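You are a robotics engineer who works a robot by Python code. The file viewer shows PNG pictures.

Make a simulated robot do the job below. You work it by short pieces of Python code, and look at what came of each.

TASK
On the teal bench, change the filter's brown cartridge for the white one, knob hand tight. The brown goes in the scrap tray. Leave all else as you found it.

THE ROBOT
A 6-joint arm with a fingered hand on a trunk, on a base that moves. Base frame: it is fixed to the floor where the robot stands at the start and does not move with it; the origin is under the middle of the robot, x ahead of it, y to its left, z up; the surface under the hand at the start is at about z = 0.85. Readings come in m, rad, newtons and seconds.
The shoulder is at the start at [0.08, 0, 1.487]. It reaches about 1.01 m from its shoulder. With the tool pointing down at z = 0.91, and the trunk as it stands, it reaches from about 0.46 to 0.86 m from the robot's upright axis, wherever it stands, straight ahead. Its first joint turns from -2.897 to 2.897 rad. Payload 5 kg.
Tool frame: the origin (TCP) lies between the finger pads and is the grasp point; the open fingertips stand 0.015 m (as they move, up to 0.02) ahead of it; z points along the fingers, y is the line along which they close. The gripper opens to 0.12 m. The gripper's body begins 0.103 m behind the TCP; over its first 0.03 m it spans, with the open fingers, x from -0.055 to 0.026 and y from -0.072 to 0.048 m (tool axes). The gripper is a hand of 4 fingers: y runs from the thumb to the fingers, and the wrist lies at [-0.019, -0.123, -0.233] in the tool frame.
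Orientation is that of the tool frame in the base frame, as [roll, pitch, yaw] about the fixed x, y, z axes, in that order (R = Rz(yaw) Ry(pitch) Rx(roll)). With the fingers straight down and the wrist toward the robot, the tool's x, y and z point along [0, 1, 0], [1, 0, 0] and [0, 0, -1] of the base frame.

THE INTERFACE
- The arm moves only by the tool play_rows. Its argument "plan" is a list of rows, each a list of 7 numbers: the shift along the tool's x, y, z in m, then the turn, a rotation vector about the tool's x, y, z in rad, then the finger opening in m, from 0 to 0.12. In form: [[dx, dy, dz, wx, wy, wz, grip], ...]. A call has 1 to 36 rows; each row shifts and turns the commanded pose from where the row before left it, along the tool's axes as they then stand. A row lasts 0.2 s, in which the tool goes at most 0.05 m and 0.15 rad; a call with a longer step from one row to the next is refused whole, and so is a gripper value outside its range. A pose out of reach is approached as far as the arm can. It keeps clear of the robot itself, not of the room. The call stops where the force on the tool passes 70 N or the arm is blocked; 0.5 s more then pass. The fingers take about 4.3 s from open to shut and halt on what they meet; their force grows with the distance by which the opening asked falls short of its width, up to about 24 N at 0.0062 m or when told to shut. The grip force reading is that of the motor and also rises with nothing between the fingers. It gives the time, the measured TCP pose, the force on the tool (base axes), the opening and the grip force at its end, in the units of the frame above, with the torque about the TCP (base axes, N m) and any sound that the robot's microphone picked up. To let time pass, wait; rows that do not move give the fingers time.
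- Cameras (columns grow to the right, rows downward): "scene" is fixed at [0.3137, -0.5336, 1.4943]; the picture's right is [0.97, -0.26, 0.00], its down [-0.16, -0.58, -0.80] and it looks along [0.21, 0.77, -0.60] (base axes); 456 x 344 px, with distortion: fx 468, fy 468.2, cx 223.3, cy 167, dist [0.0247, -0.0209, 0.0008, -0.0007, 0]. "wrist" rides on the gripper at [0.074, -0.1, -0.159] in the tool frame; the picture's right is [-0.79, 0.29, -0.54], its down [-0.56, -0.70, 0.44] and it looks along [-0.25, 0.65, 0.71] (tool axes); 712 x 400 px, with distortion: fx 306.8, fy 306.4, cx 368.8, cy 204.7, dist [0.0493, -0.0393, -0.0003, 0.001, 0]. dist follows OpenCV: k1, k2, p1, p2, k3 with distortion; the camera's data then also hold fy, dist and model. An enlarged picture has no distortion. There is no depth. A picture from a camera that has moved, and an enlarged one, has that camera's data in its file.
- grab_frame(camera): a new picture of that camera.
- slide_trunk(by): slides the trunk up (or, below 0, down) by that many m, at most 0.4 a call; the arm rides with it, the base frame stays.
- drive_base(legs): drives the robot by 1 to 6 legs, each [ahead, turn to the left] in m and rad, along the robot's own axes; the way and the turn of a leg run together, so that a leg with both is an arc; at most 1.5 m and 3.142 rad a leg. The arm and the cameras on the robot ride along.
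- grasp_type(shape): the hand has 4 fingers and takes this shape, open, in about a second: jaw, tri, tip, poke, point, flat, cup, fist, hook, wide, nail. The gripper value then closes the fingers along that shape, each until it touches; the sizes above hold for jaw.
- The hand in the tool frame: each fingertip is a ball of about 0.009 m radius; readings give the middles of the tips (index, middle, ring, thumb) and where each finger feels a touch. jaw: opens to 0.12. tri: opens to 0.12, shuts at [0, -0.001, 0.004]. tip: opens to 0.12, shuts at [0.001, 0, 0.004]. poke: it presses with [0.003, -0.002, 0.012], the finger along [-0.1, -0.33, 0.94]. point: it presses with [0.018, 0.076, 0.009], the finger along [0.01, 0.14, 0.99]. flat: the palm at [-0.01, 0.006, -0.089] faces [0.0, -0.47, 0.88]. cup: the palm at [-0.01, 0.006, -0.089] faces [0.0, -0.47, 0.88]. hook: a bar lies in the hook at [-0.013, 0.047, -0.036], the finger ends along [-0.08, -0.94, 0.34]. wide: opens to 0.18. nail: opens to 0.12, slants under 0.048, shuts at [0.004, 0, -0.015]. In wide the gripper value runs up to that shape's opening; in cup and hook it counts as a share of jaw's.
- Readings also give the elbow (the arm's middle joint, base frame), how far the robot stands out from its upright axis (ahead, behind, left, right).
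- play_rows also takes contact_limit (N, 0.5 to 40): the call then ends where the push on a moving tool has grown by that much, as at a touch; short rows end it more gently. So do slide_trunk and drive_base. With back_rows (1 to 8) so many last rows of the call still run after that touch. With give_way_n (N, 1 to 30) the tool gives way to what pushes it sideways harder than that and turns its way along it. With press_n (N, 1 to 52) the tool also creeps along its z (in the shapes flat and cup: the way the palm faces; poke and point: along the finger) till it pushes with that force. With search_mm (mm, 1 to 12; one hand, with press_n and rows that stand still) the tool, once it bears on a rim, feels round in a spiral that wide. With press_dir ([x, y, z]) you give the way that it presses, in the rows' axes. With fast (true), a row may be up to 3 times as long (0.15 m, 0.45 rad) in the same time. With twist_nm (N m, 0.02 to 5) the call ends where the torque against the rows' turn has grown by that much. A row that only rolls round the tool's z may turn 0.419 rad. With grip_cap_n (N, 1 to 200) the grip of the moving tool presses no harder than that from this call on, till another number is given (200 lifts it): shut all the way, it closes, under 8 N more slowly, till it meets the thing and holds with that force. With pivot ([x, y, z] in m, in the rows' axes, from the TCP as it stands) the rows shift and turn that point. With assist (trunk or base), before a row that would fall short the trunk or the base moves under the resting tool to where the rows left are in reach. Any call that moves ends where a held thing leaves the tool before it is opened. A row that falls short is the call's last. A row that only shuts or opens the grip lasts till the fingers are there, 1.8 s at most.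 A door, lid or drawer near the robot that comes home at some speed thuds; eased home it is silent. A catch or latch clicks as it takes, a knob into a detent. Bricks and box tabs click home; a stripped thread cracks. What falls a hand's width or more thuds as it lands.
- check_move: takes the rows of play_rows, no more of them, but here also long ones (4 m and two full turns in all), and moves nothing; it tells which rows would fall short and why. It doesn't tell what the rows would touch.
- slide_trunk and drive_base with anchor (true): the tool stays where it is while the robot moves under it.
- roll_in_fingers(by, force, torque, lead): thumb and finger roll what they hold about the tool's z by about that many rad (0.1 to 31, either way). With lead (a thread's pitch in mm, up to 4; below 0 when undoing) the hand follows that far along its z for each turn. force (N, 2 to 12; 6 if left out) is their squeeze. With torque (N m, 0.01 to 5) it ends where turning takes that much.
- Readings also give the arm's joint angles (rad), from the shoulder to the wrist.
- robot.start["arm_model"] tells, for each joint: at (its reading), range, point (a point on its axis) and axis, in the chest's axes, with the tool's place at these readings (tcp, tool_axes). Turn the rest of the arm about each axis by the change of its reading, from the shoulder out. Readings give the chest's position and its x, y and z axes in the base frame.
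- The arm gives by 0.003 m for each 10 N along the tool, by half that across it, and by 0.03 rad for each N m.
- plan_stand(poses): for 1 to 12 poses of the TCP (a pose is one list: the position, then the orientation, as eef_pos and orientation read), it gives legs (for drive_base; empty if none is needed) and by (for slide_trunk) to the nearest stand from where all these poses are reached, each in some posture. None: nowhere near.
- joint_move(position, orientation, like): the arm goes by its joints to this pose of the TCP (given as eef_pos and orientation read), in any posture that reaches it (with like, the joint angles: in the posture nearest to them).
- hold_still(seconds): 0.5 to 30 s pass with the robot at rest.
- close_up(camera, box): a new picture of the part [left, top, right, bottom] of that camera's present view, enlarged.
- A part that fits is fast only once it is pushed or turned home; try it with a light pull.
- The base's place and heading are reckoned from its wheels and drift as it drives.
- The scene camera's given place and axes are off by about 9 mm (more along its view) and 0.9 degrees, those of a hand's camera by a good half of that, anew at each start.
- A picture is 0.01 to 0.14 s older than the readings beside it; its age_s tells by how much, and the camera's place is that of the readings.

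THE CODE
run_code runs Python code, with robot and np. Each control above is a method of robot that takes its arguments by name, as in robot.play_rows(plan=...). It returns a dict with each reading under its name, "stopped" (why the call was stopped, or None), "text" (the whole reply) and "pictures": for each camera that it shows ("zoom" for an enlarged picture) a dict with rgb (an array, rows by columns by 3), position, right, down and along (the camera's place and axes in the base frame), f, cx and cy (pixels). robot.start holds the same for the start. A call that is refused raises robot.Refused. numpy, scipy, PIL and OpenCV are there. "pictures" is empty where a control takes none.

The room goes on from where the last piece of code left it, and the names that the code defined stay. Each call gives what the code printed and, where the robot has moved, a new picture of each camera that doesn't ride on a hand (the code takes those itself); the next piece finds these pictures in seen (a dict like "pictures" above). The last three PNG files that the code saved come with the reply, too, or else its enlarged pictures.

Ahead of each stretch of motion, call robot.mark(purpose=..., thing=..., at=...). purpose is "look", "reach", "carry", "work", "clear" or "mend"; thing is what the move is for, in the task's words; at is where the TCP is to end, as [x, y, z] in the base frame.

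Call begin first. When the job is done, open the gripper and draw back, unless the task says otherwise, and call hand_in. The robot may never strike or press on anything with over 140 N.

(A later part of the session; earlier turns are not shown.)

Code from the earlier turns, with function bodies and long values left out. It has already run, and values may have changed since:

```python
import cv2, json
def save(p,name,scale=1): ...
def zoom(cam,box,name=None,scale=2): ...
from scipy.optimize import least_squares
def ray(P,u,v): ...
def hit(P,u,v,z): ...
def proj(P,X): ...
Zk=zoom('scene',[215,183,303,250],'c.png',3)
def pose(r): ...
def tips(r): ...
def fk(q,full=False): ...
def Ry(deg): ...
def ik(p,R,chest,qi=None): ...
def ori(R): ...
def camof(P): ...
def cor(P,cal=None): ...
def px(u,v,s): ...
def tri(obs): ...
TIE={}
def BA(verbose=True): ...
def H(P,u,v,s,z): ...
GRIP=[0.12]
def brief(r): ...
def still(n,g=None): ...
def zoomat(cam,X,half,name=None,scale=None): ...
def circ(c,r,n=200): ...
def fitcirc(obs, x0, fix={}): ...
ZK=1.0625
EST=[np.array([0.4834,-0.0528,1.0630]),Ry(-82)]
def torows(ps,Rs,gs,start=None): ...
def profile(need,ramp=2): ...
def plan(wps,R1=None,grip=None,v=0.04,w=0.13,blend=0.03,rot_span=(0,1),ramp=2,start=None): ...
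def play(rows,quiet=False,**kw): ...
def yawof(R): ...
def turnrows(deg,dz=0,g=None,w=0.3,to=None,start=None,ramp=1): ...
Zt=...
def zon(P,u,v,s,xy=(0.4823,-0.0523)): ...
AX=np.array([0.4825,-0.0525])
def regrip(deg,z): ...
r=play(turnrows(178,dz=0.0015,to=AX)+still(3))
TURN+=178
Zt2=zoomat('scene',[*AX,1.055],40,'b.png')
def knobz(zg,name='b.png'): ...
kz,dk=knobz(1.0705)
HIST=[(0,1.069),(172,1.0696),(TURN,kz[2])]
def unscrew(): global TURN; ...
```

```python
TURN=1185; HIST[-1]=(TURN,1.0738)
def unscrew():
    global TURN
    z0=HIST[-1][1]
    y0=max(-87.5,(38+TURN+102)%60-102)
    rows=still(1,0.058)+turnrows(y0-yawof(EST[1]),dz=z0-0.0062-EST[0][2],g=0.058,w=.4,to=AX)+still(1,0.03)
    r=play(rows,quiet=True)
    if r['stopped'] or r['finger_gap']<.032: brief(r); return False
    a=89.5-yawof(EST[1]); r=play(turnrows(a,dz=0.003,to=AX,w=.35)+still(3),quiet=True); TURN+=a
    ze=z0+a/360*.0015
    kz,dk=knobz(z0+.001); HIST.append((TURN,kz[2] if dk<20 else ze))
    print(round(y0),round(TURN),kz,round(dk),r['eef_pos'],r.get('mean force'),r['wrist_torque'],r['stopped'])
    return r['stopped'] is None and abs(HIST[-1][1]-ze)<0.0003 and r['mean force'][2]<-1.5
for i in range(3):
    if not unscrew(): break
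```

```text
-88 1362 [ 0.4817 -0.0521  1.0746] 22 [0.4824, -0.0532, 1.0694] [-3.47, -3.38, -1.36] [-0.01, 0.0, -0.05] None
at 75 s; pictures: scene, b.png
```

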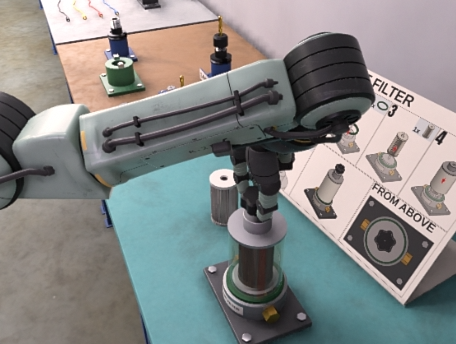

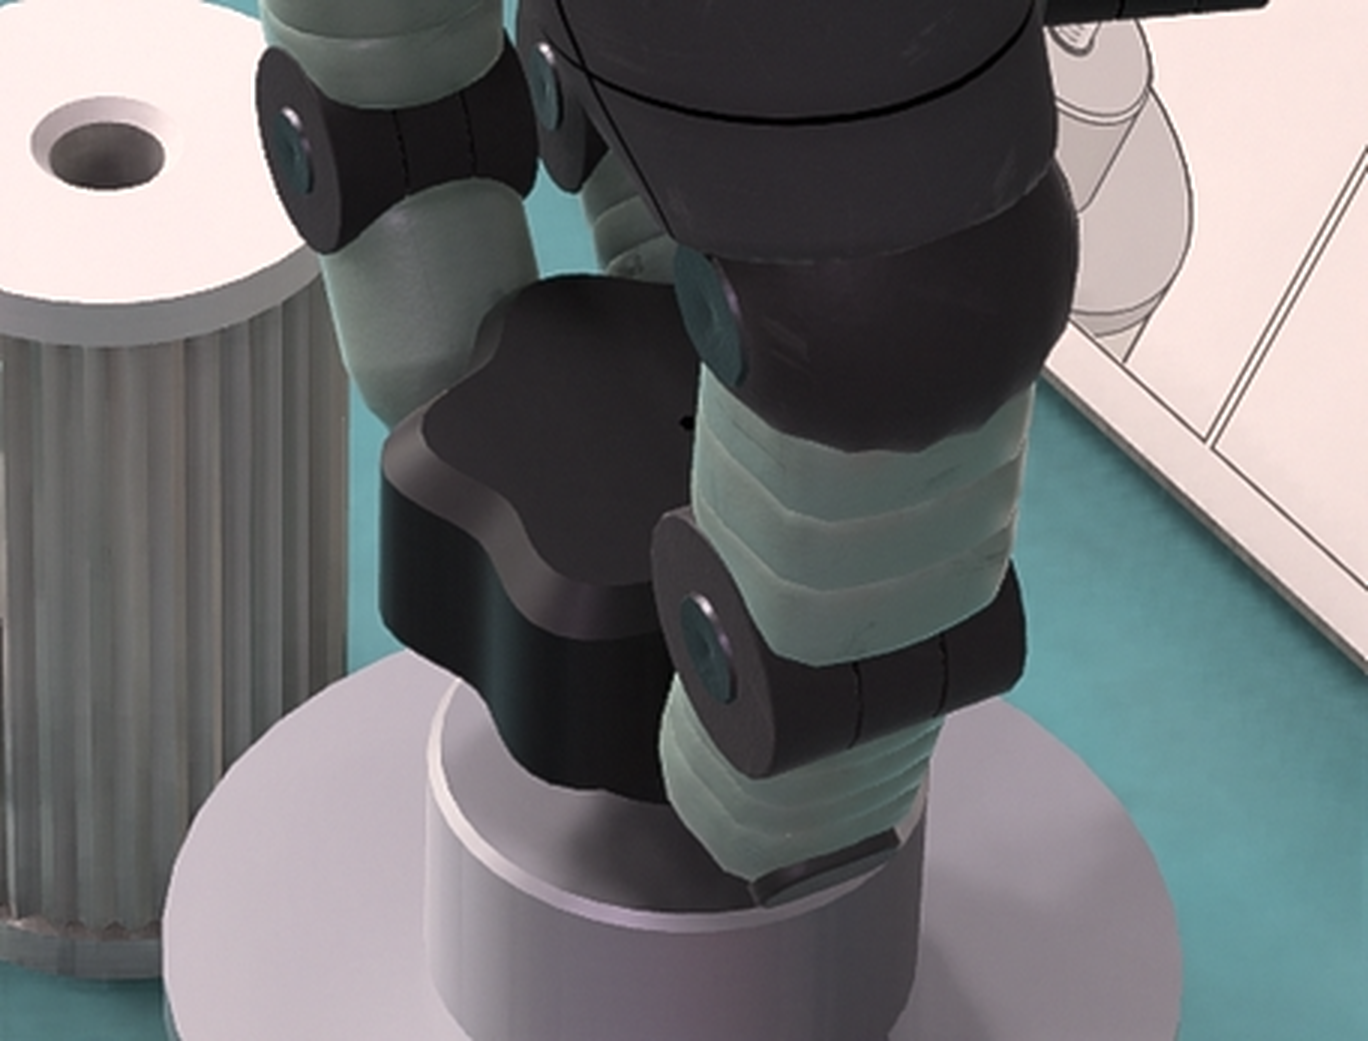

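```python
def unscrew():
    global TURN
    z0=HIST[-1][1]
    y0=max(-87.5,(38+TURN+102)%60-102)
    rows=still(1,0.058)+turnrows(y0-yawof(EST[1]),dz=z0-0.0062-EST[0][2],g=0.058,w=.4,to=AX+[.0005,.0005])+still(1,0.03)
    r=play(rows,quiet=True)
    if r['stopped'] or r['finger_gap']<.032: brief(r); return False
    a=89-yawof(EST[1]); r=play(turnrows(a,dz=0.0033,to=EST[0][:2]-[.0004,.0006],w=.35)+still(3),quiet=True); TURN+=a
    ze=z0+a/360*.0015
    kz,dk=knobz(z0+.001); HIST.append((TURN,kz[2] if dk<20 else ze))
    print(round(y0),round(TURN),kz,round(dk),r['eef_pos'],r.get('mean force'),r['wrist_torque'],r['stopped'])
    return r['stopped'] is None and abs(HIST[-1][1]-ze)<0.0003 and r['mean force'][2]<-1.3
for i in range(3):
    if not unscrew(): break
```

```text
-88 1538 [ 0.4813 -0.052   1.0798] 30 [0.4824, -0.0524, 1.074] [-1.32, -2.19, -0.9] [-0.08, 0.01, -0.02] None
at 84 s; pictures: scene, b.png
```

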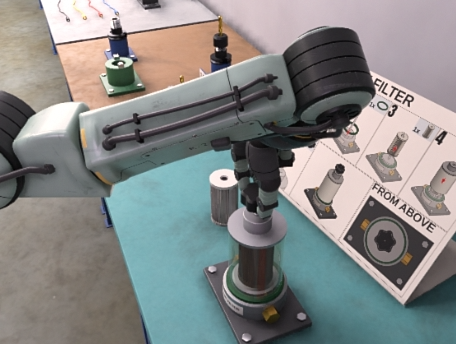

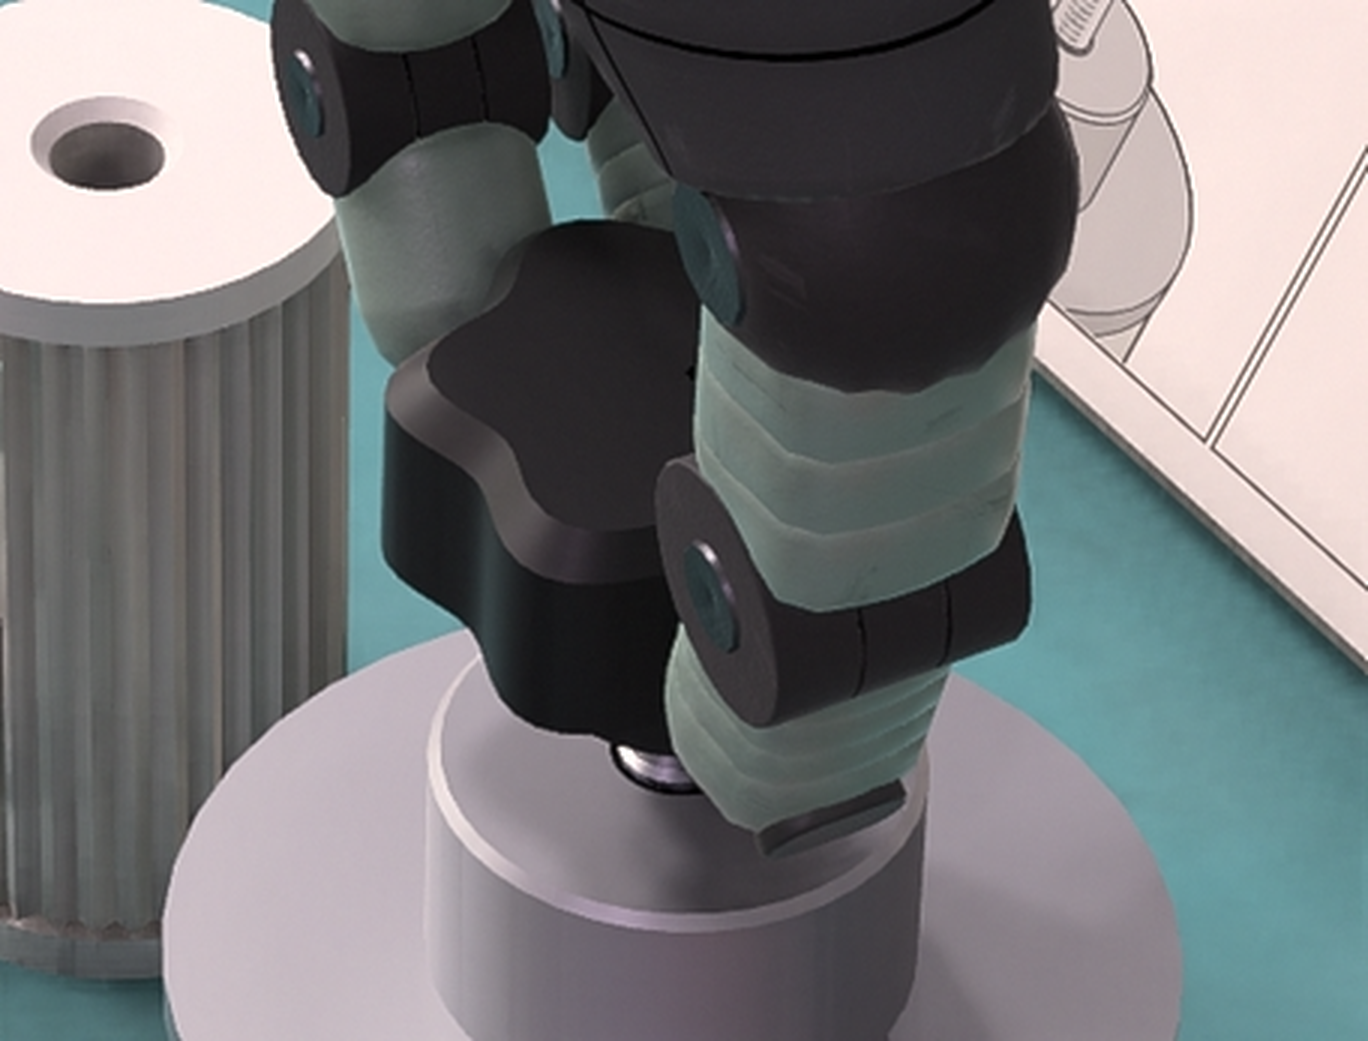

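```python
KP=np.array([0.375,0.08])
robot.mark(purpose='carry',thing='knob',at=[*KP,0.876])
p=EST[0].copy()
up=turnrows(-14,dz=0.022,w=.07)
st=(p+[0,0,.022],Ry(yawof(EST[1])-14))
rows=up+plan([p+[0,0,.04],[KP[0]+.01,KP[1]-.012,1.10],[*KP,0.888]],Ry(0),start=st,blend=[.02,.07],rot_span=(0,.8),ramp=1)
c=robot.check_move(plan=rows); print(len(rows),c['text'])
if 'every row is in reach' in c['text']:
    r=play(rows+still(2))
    Zt=zoomat('scene',[*KP,0.875],45,'a.png'); Zrod=zoom('scene',[218,185,298,245],'b.png',3)
    Zt2=zoomat('wrist',[*KP,0.885],80,'c.png')
```

```text
19 every row is in reach
fingertips at the last pose, as now bent (base frame): [[0.402, 0.092, 0.884], [0.403, 0.07, 0.883], [0.37, 0.048, 0.966], [0.345, 0.081, 0.885]]
t 88.2 p [0.3757 0.0811 0.8893] yaw,tilt [0.3  0.09 0.29] F [0.4, 0.7, -0.3] T [0.02, 0.04, 0.04] gap 0.0387 gf 16.9 stop None
    {'mean force': [-0.08, 0.15, -1.06], 'fingertips': [[0.012, 0.0277, 0.0045], [-0.0107, 0.0282, 0.0045], [-0.0333, -0.0045, -0.0779], [0.0001, -0.029, 0.0032]], 'touch': [[0.0084, 0.0224, 0.0052], [-0.0086, 0.0232, 0.0053], None, [-0.0002, -0.0219, 0.0034]], "joints allow a turn about the tool's z of": [1.745, -2.618]}
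    read-pred mm [0.1 0.3 1.1] est [0.3756 0.0809 0.8886]
at 88 s; pictures: scene, a.png, b.png, c.png
```

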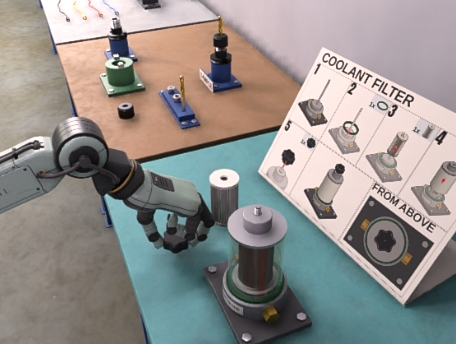

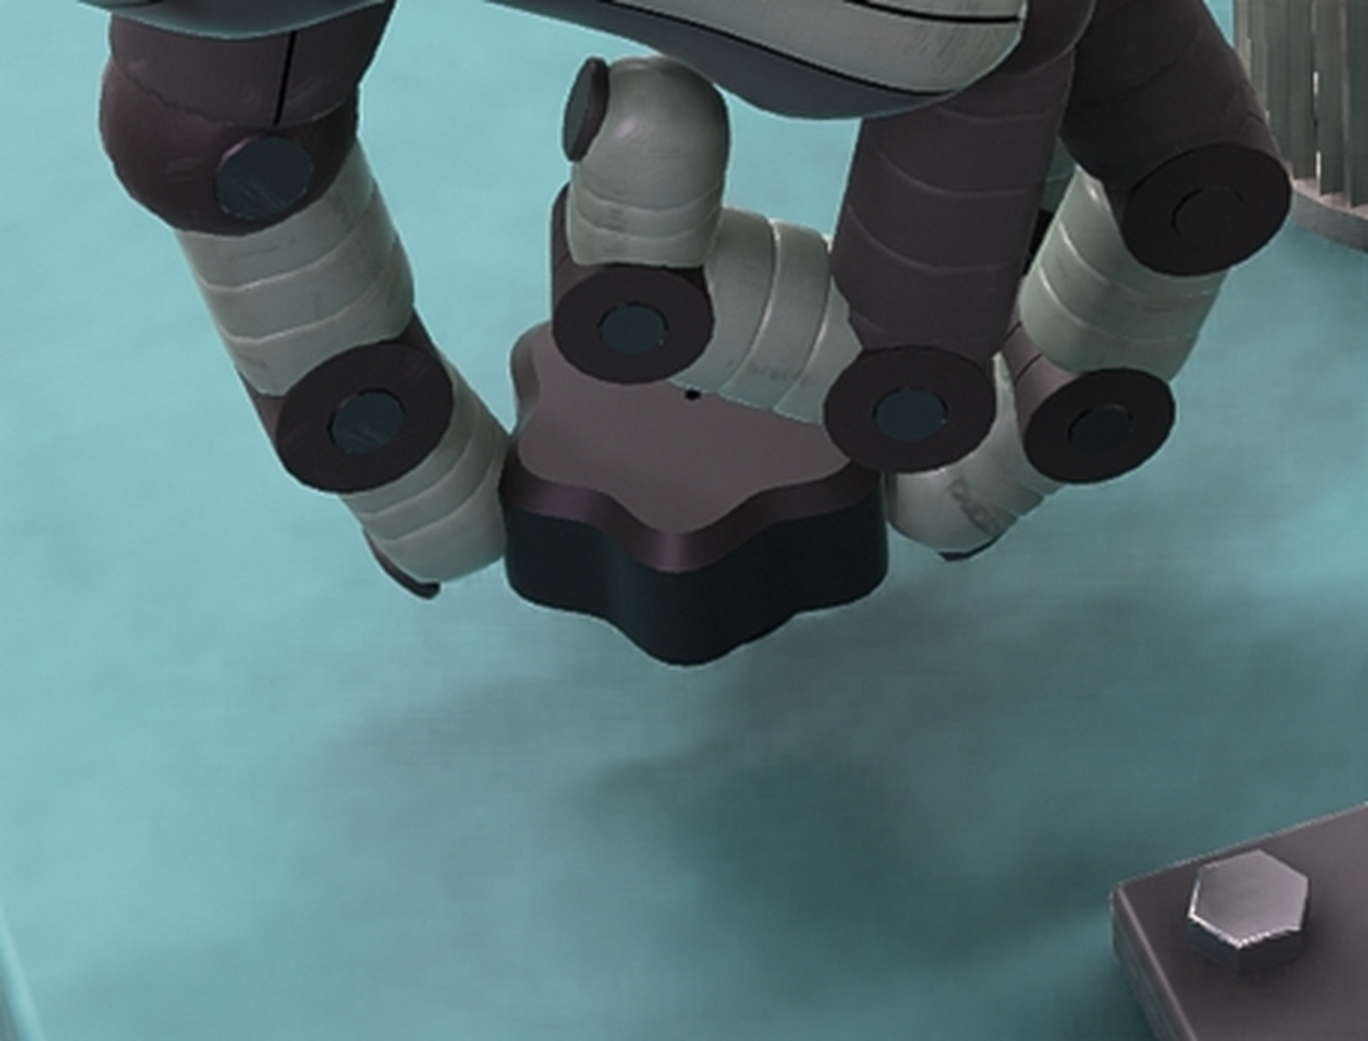

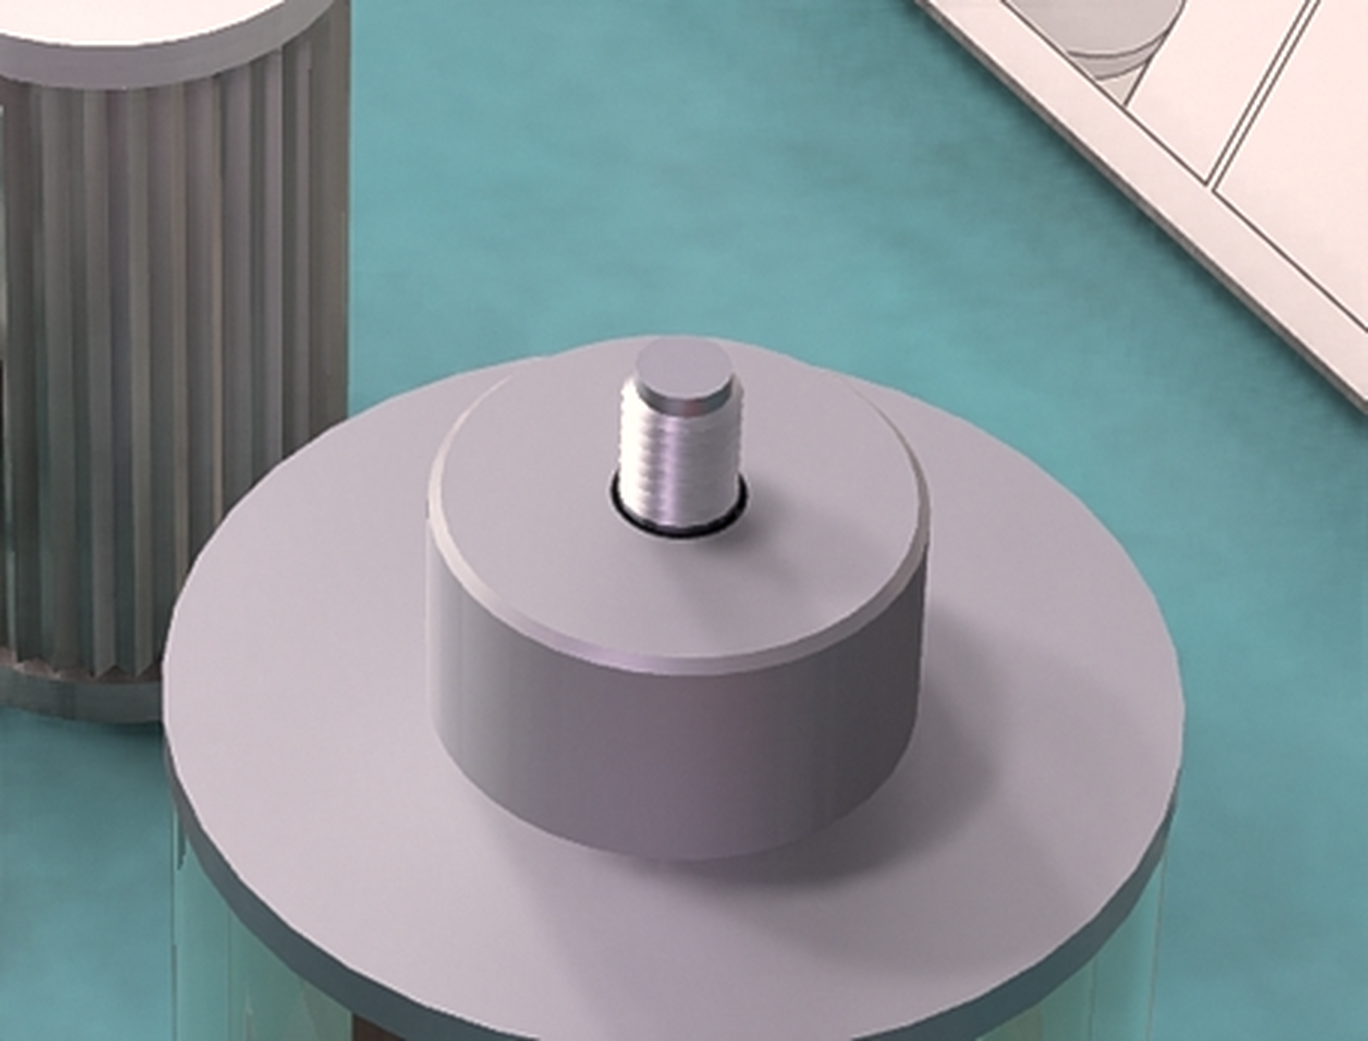

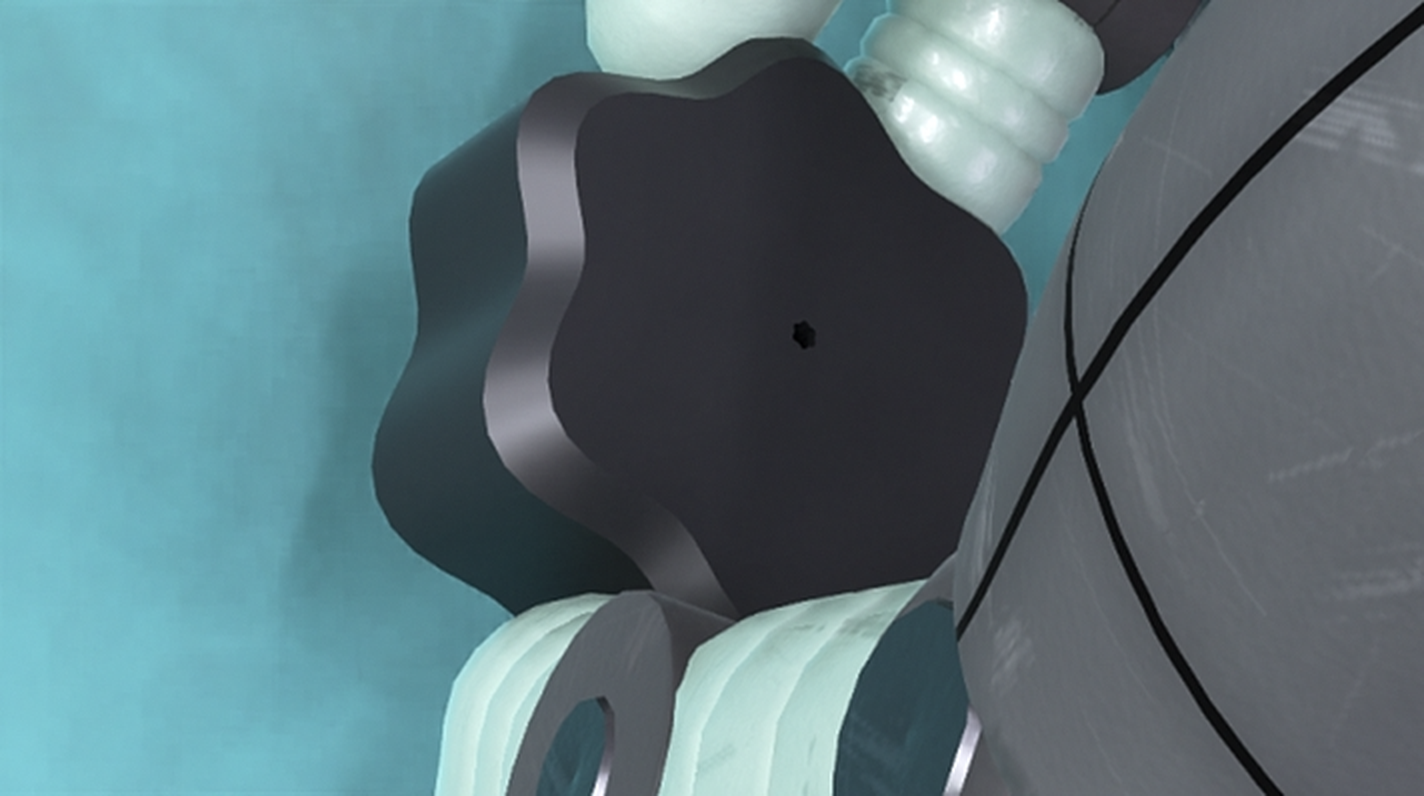

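```python
print('rod top',zon(Zrod,685,368,3),'hole',zon(Zrod,680,494,3))
TIE['knob2']=[(Zt,px(692,394,3)),(Zt2,px(804,335,2))]; print(tri(TIE['knob2']))
def down(d,step=0.003,g=None):
    n=int(np.ceil(abs(d)/step)); v=EST[1].T@np.array([0,0,-d/n])
    return [[*map(float,v),0,0,0,GRIP[0] if g is None else g]]*n
r=play(down(0.018,.002),contact_limit=2.5)
Zt=zoomat('scene',[*KP,0.875],45,'a.png')
```

```text
rod top [ 0.4824 -0.0524  1.0529] hole [ 0.4825 -0.0524  1.039 ]
[0.3769 0.0805 0.8964]
t 90.6 p [0.3747 0.0811 0.8746] yaw,tilt [-0.22  0.03  0.23] F [0.6, 0.0, -0.5] T [-0.01, 0.02, -0.02] gap 0.0399 gf 19.2 stop stopped in row 9: the force on the tool changed by as much as was asked; the commanded pose now lies on the row's line, as far along as the tool got
    {'fingertips': [[0.0114, 0.0282, 0.0044], [-0.0116, 0.0284, 0.0039], [-0.0333, -0.0045, -0.0779], [0.0001, -0.029, 0.0032]], 'touch': [[0.0082, 0.0223, 0.0038], [-0.0082, 0.0228, 0.0038], None, [0.0007, -0.0227, 0.0036]], "joints allow a turn about the tool's z of": [2.094, -3.142], 'stopped in row 9': "the force on the tool changed by as much as was asked; the commanded pose now lies on the row's line, as far along as the tool got"}
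    read-pred mm [-0.9  0.2  4. ] est [0.3747 0.0811 0.8746]
at 91 s; pictures: scene, a.png
```

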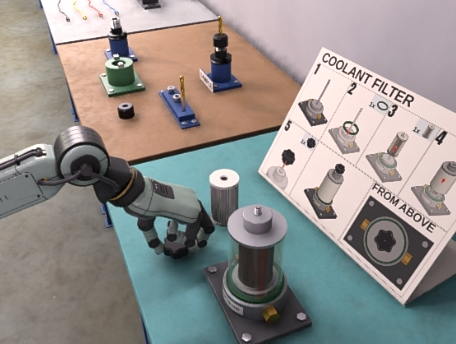

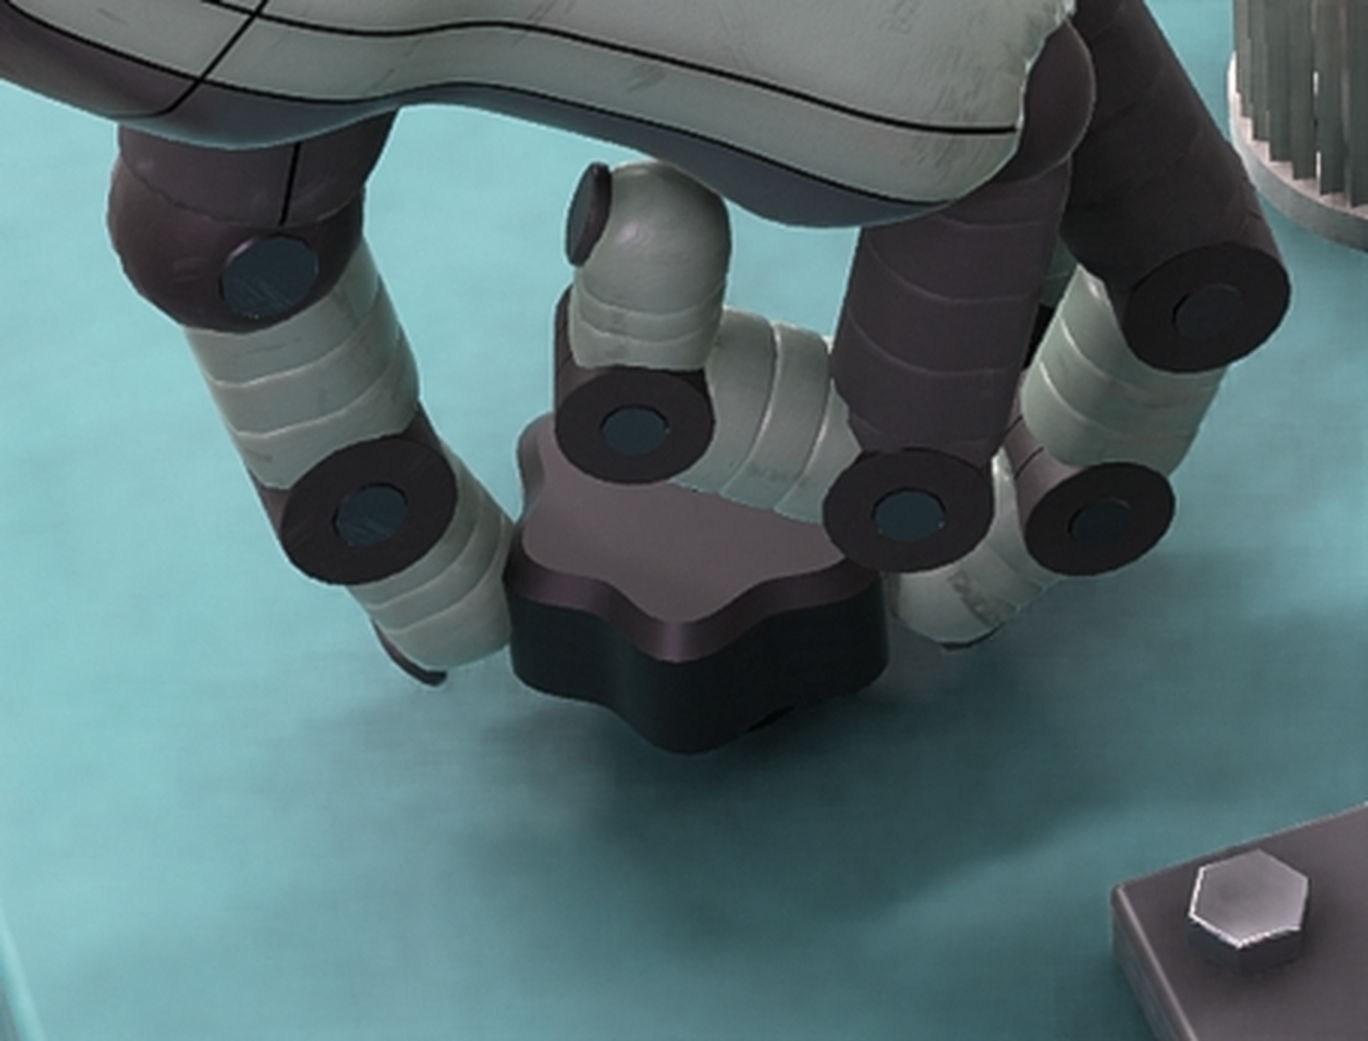

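```python
KPOSE=(EST[0].copy(),EST[1].copy())
robot.mark(purpose='clear',thing='knob',at=[*KP,0.875])
r=play(still(1,0.064),quiet=True)
ZB=1.0342; AX=np.array([0.4824,-0.0524])
robot.mark(purpose='reach',thing='filter bowl',at=[*AX,ZB])
p=EST[0].copy()
rows=plan([[p[0],p[1],1.105],[*AX,1.105],[*AX,1.06]],Ry(-10),grip=0.064,blend=[.07,.03],rot_span=(.2,.9))
r=play(rows)
Zkn=zoomat('scene',[*KP,0.875],38,'a.png')
Zt=zoomat('wrist',[*AX,1.04],90,'b.png'); print(proj(cor(Zt),[*AX,1.0529])*2+.5)
```

```text
t 95.3 p [ 0.4816 -0.0521  1.0597] yaw,tilt [-9.84  0.07  0.13] F [0.1, -0.4, 0.4] T [0.02, -0.02, 0.0] gap 0.0636 gf 0.1 stop None
    {'fingertips': [[0.0108, 0.0397, 0.0046], [-0.011, 0.0411, 0.0048], [-0.0333, -0.0087, -0.0664], [-0.0002, -0.0423, 0.0036]], "joints allow a turn about the tool's z of": [1.396, -1.745]}
    read-pred mm [-0.8  0.3 -0.3] est [ 0.4821 -0.0523  1.0599]
[[795.5874 358.8918]]
at 95 s; pictures: scene, a.png, b.png
```

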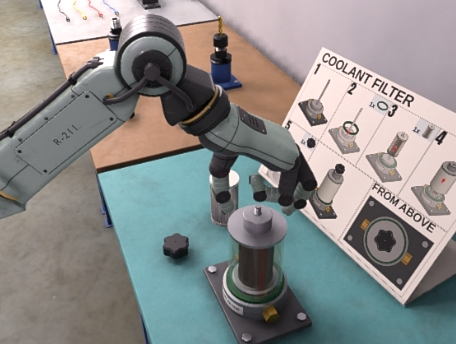

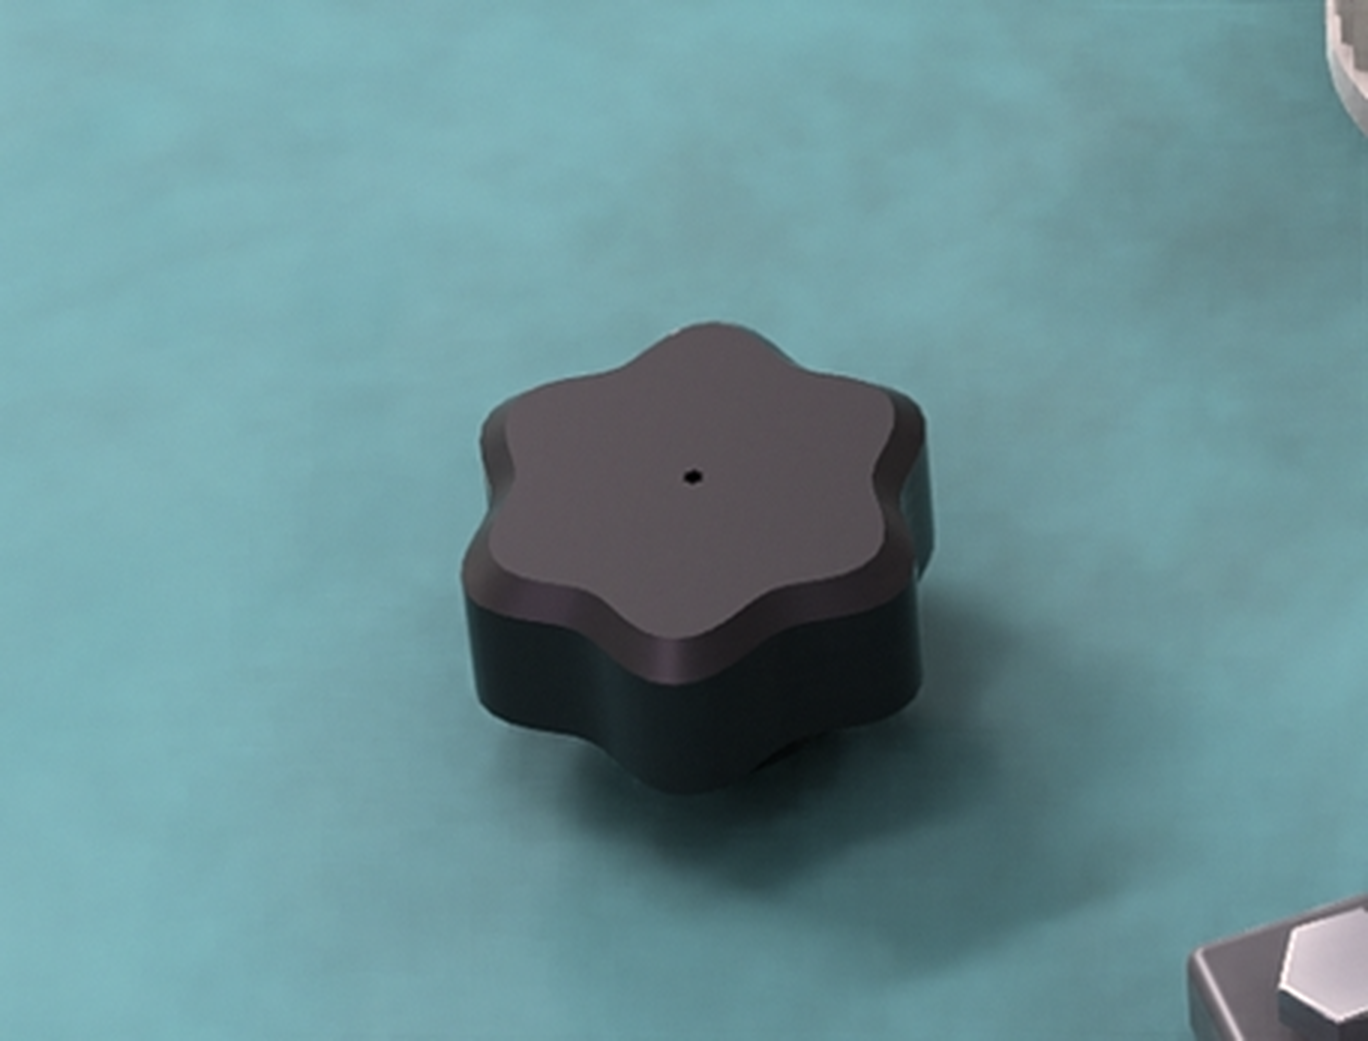

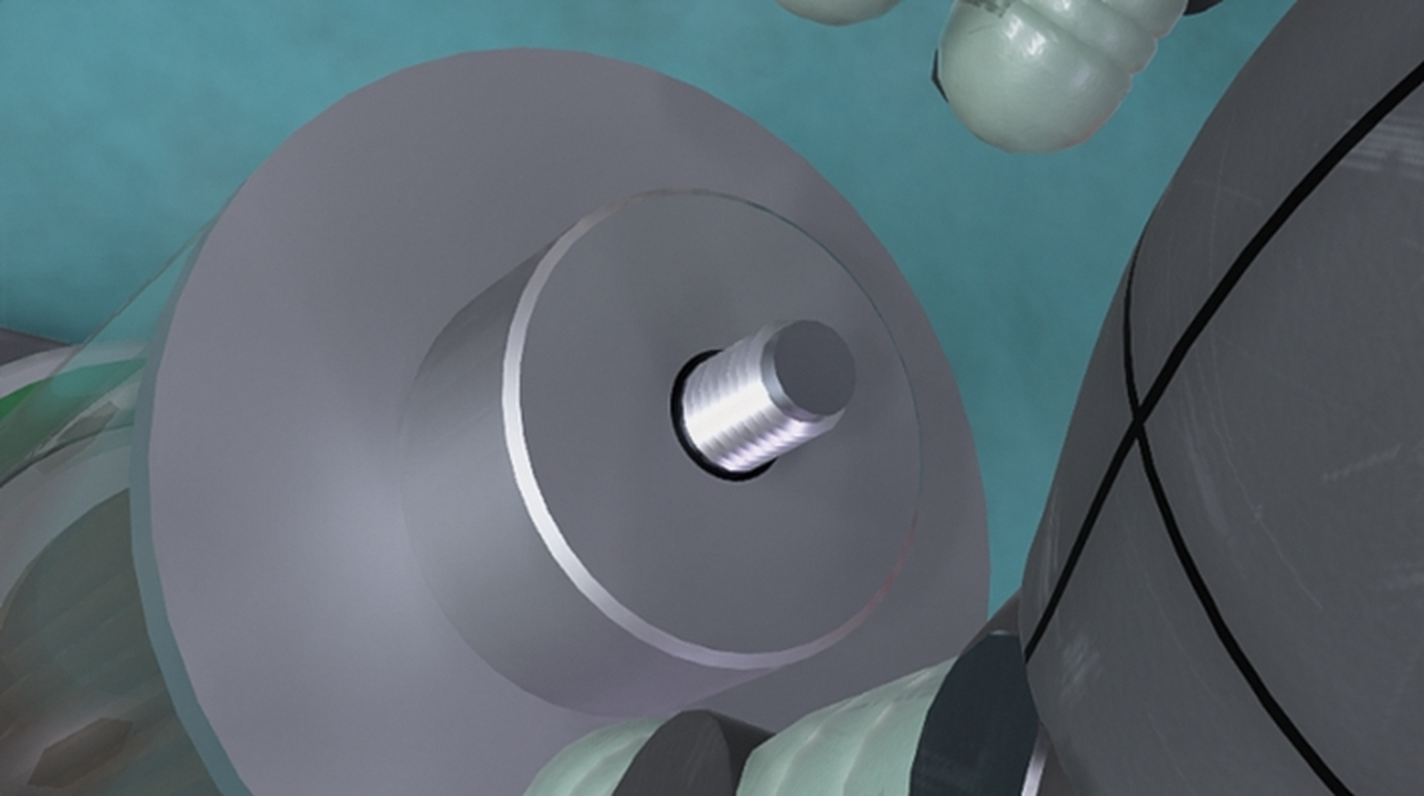

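```python
TIE['rodtop']=[(Zrod,px(685,368,3)),(Zt,px(814,368,2))]; print(H(Zt,814,368,2,1.0529))
AX=np.array([0.4825,-0.053])
r=play(plan([[*AX,ZB]],Ry(-10),grip=0.058,v=.012),quiet=True); print(r['eef_pos'],r['ft_force'],r.get('touch'))
r=play(still(1,0.028)+still(3,0.028))
def gripcentre(r):
    T=np.array(r['fingertips'])[[0,1,3]]
    s=least_squares(lambda x:np.linalg.norm(T[:,:2]-x[:2],axis=1)-x[2],[0,0,.03]); p,R=pose(r)
    return s.x,(p+R@np.r_[s.x[:2],0])
print(gripcentre(r)); rB=r
WBOX=[290,185,460,281]
ZB0=zoom('wrist',WBOX,'a.png'); ZB0s=zoom('scene',[170,185,340,330],'b.png',3)
```

```text
[ 0.4823 -0.0542  1.0529]
[0.4827, -0.0521, 1.0341] [0.4, 0.6, -0.2] None
t 98.8 p [ 0.4826 -0.0519  1.0338] yaw,tilt [-9.96 -0.05  0.11] F [-2.0, -0.1, 0.2] T [-0.04, 0.01, 0.0] gap 0.033 gf 19.6 stop None
    {'mean force': [-0.96, 0.45, 0.0], 'fingertips': [[0.0122, 0.0239, 0.0036], [-0.0127, 0.0239, 0.0042], [-0.0331, -0.0064, -0.0771], [-0.0001, -0.0284, 0.0035]], 'touch': [[0.0076, 0.0178, 0.0043], [-0.0088, 0.0184, 0.004], None, [0.0009, -0.0209, 0.0028]], "joints allow a turn about the tool's z of": [1.571, -2.443]}
    read-pred mm [ 0.3  0.8 -0.4] est [ 0.4827 -0.0524  1.034 ]
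(array([-0.0003, -0.0008,  0.0276]), array([ 0.4818, -0.052 ,  1.0338]))
at 99 s; pictures: scene, a.png, b.png
```

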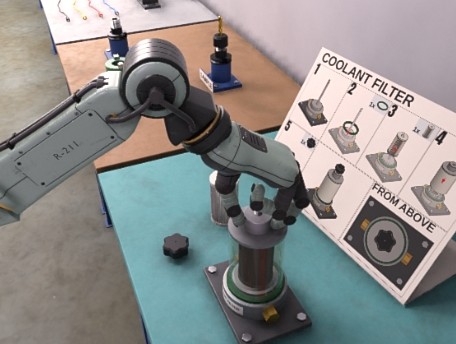

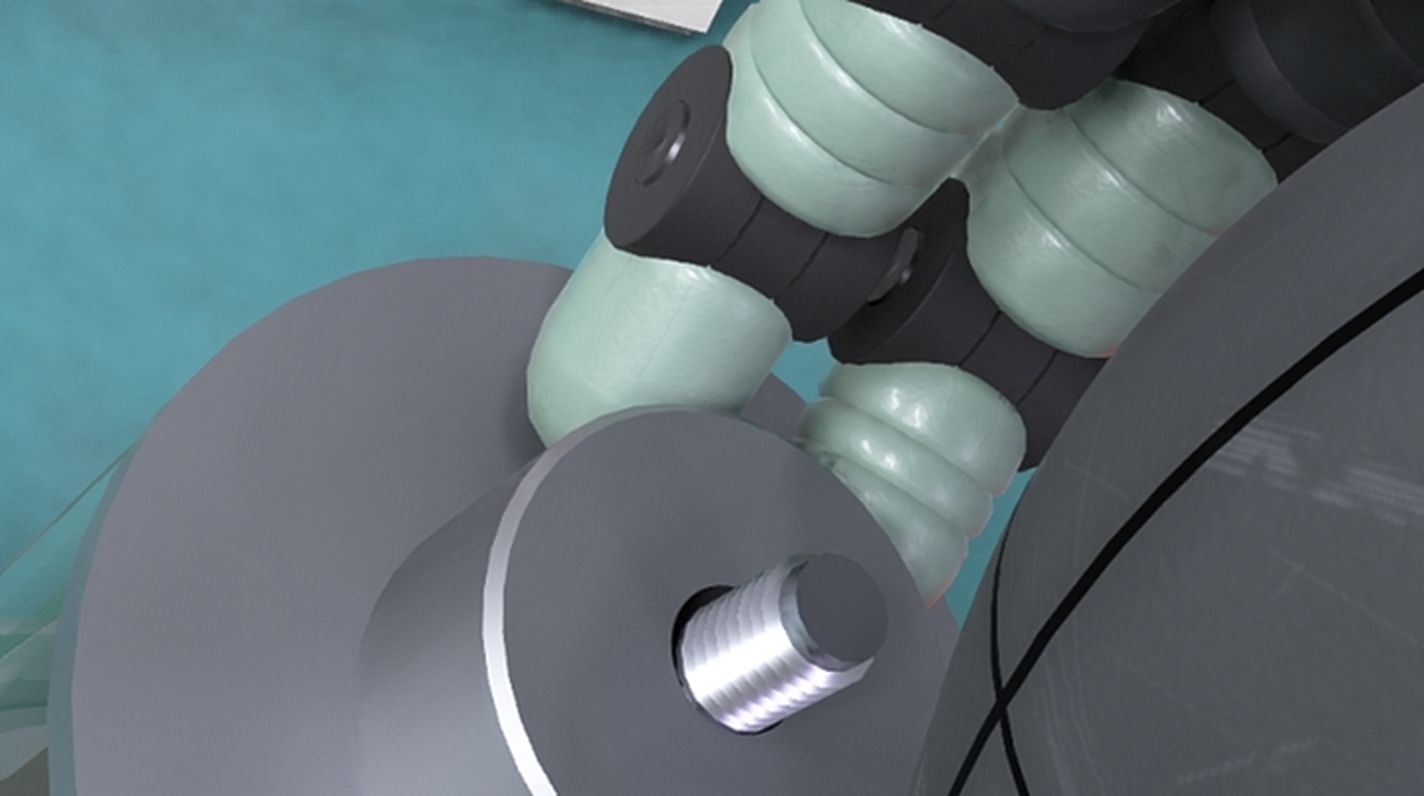

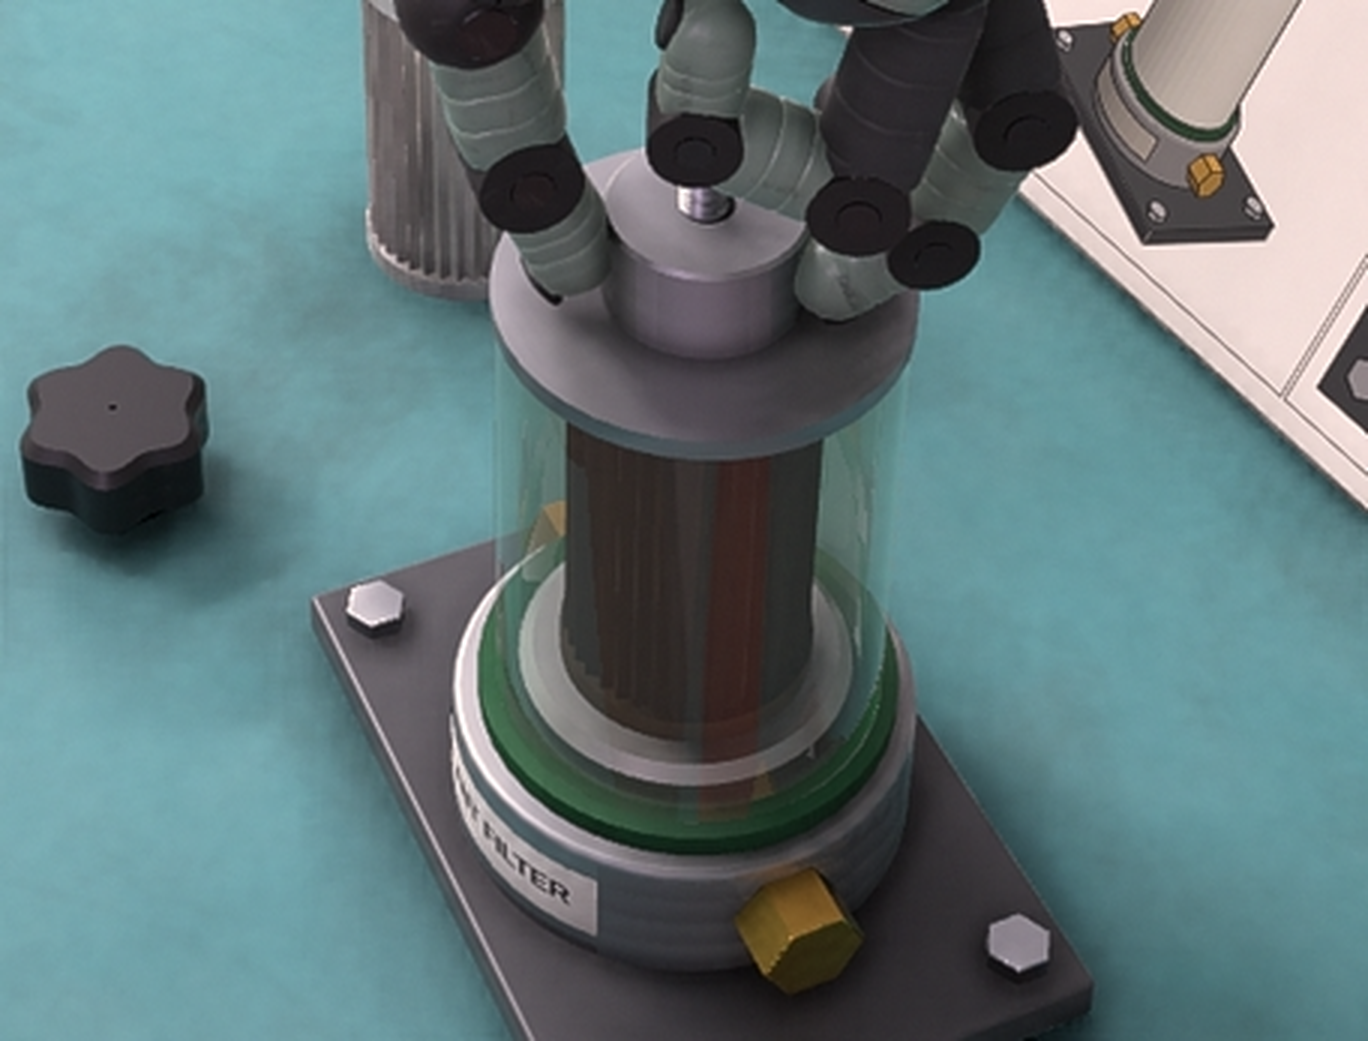

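```python
BP=np.array([0.48,-0.222])
robot.mark(purpose='carry',thing='filter bowl',at=[*BP,0.99])
r=play(down(-0.035,.005)+still(2),contact_limit=20)
Zt=zoom('scene',[170,170,340,330],'b.png',3)
```

```text
t 100.9 p [ 0.4832 -0.0526  1.0688] yaw,tilt [-9.84 -0.05  0.11] F [-0.9, 0.7, -2.3] T [0.0, 0.03, 0.0] gap 0.0331 gf 20.1 stop None
    {'mean force': [-1.31, 0.37, -2.76], 'fingertips': [[0.0111, 0.0237, 0.0034], [-0.0122, 0.0242, 0.0043], [-0.0331, -0.0054, -0.0776], [-0.0004, -0.0266, 0.0031]], 'touch': [[0.0079, 0.0188, 0.0042], [-0.0089, 0.019, 0.004], None, [0.0005, -0.0194, 0.0035]], "joints allow a turn about the tool's z of": [1.396, -1.745]}
    read-pred mm [ 0.5 -0.2  0.5] est [ 0.4829 -0.0525  1.0692]
at 101 s; pictures: scene, b.png
```

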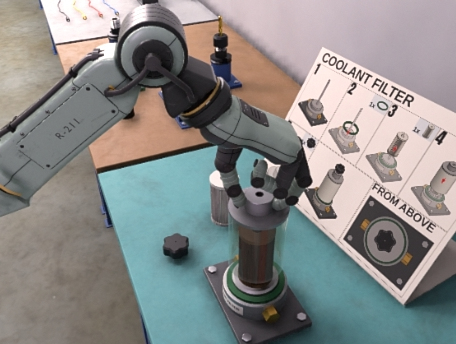

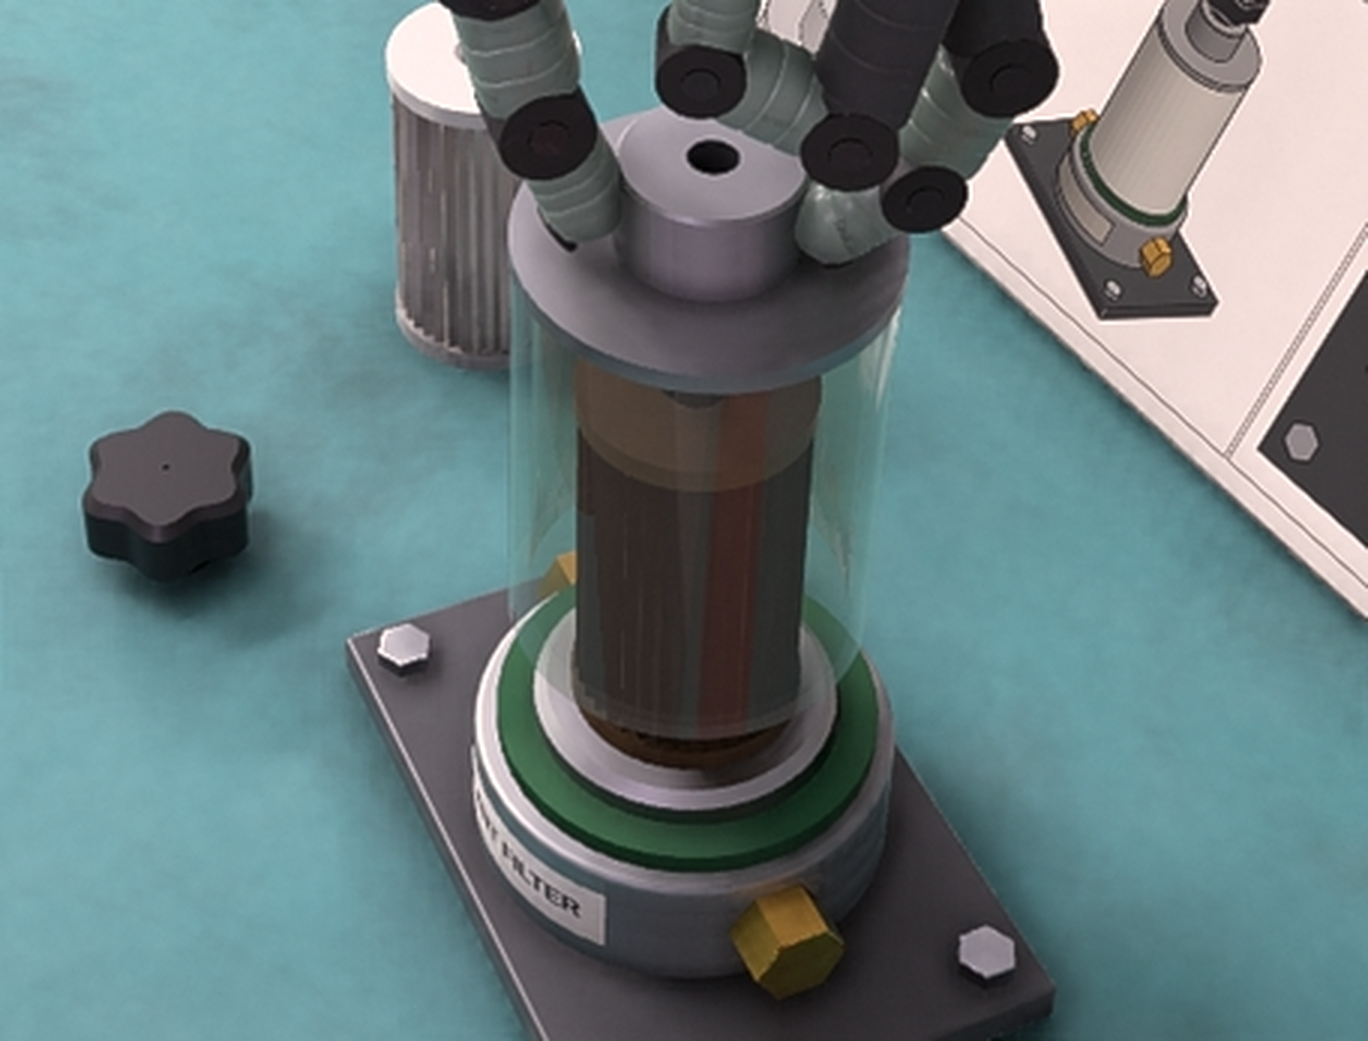

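```python
x,e=fitcirc([(Zt,3,[(690,738),(560,697),(820,693),(864,640)])],[*AX,.93,.042],{0:.4826,1:-.0524,3:.042}); print(x,e,EST[0][2]-x[2])
p=EST[0].copy()
rows=plan([[p[0],p[1],1.218],[*BP,1.218],[*BP,1.004]],Ry(-10),blend=[.018,.06],v=.03)
c=robot.check_move(plan=rows); print(len(rows),c['text'])
if 'every row is in reach' in c['text'] and EST[0][2]-x[2]<.143:
    r=play(rows+still(2))
    W3=robot.grab_frame(camera='wrist')['pictures']['wrist']; save(W3,'a.png',2)
```

```text
[ 0.4826 -0.0524  0.9381  0.042 ] 0.0012819465385967496 0.13106531426643397
19 every row is in reach
fingertips at the last pose, as now bent (base frame): [[0.506, -0.216, 1.0], [0.502, -0.239, 0.999], [0.47, -0.254, 1.082], [0.454, -0.218, 1.001]]
t 105.2 p [ 0.4788 -0.2231  1.0027] yaw,tilt [-10.24  -0.15  -0.32] F [-0.3, -0.1, -3.2] T [0.01, 0.0, 0.02] gap 0.0333 gf 19.9 stop None
    {'mean force': [0.26, 0.07, -3.71], 'fingertips': [[0.0111, 0.0237, 0.0034], [-0.0122, 0.0242, 0.0043], [-0.0331, -0.0054, -0.0776], [-0.0004, -0.0266, 0.0031]], 'touch': [[0.008, 0.0184, 0.0046], [-0.009, 0.0198, 0.0044], None, [0.0, -0.0199, 0.0029]], "joints allow a turn about the tool's z of": [2.269, -1.571]}
    read-pred mm [-1.2 -1.1 -0.3] est [ 0.4796 -0.2224  1.0039]
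at 105 s; pictures: scene, a.png
```

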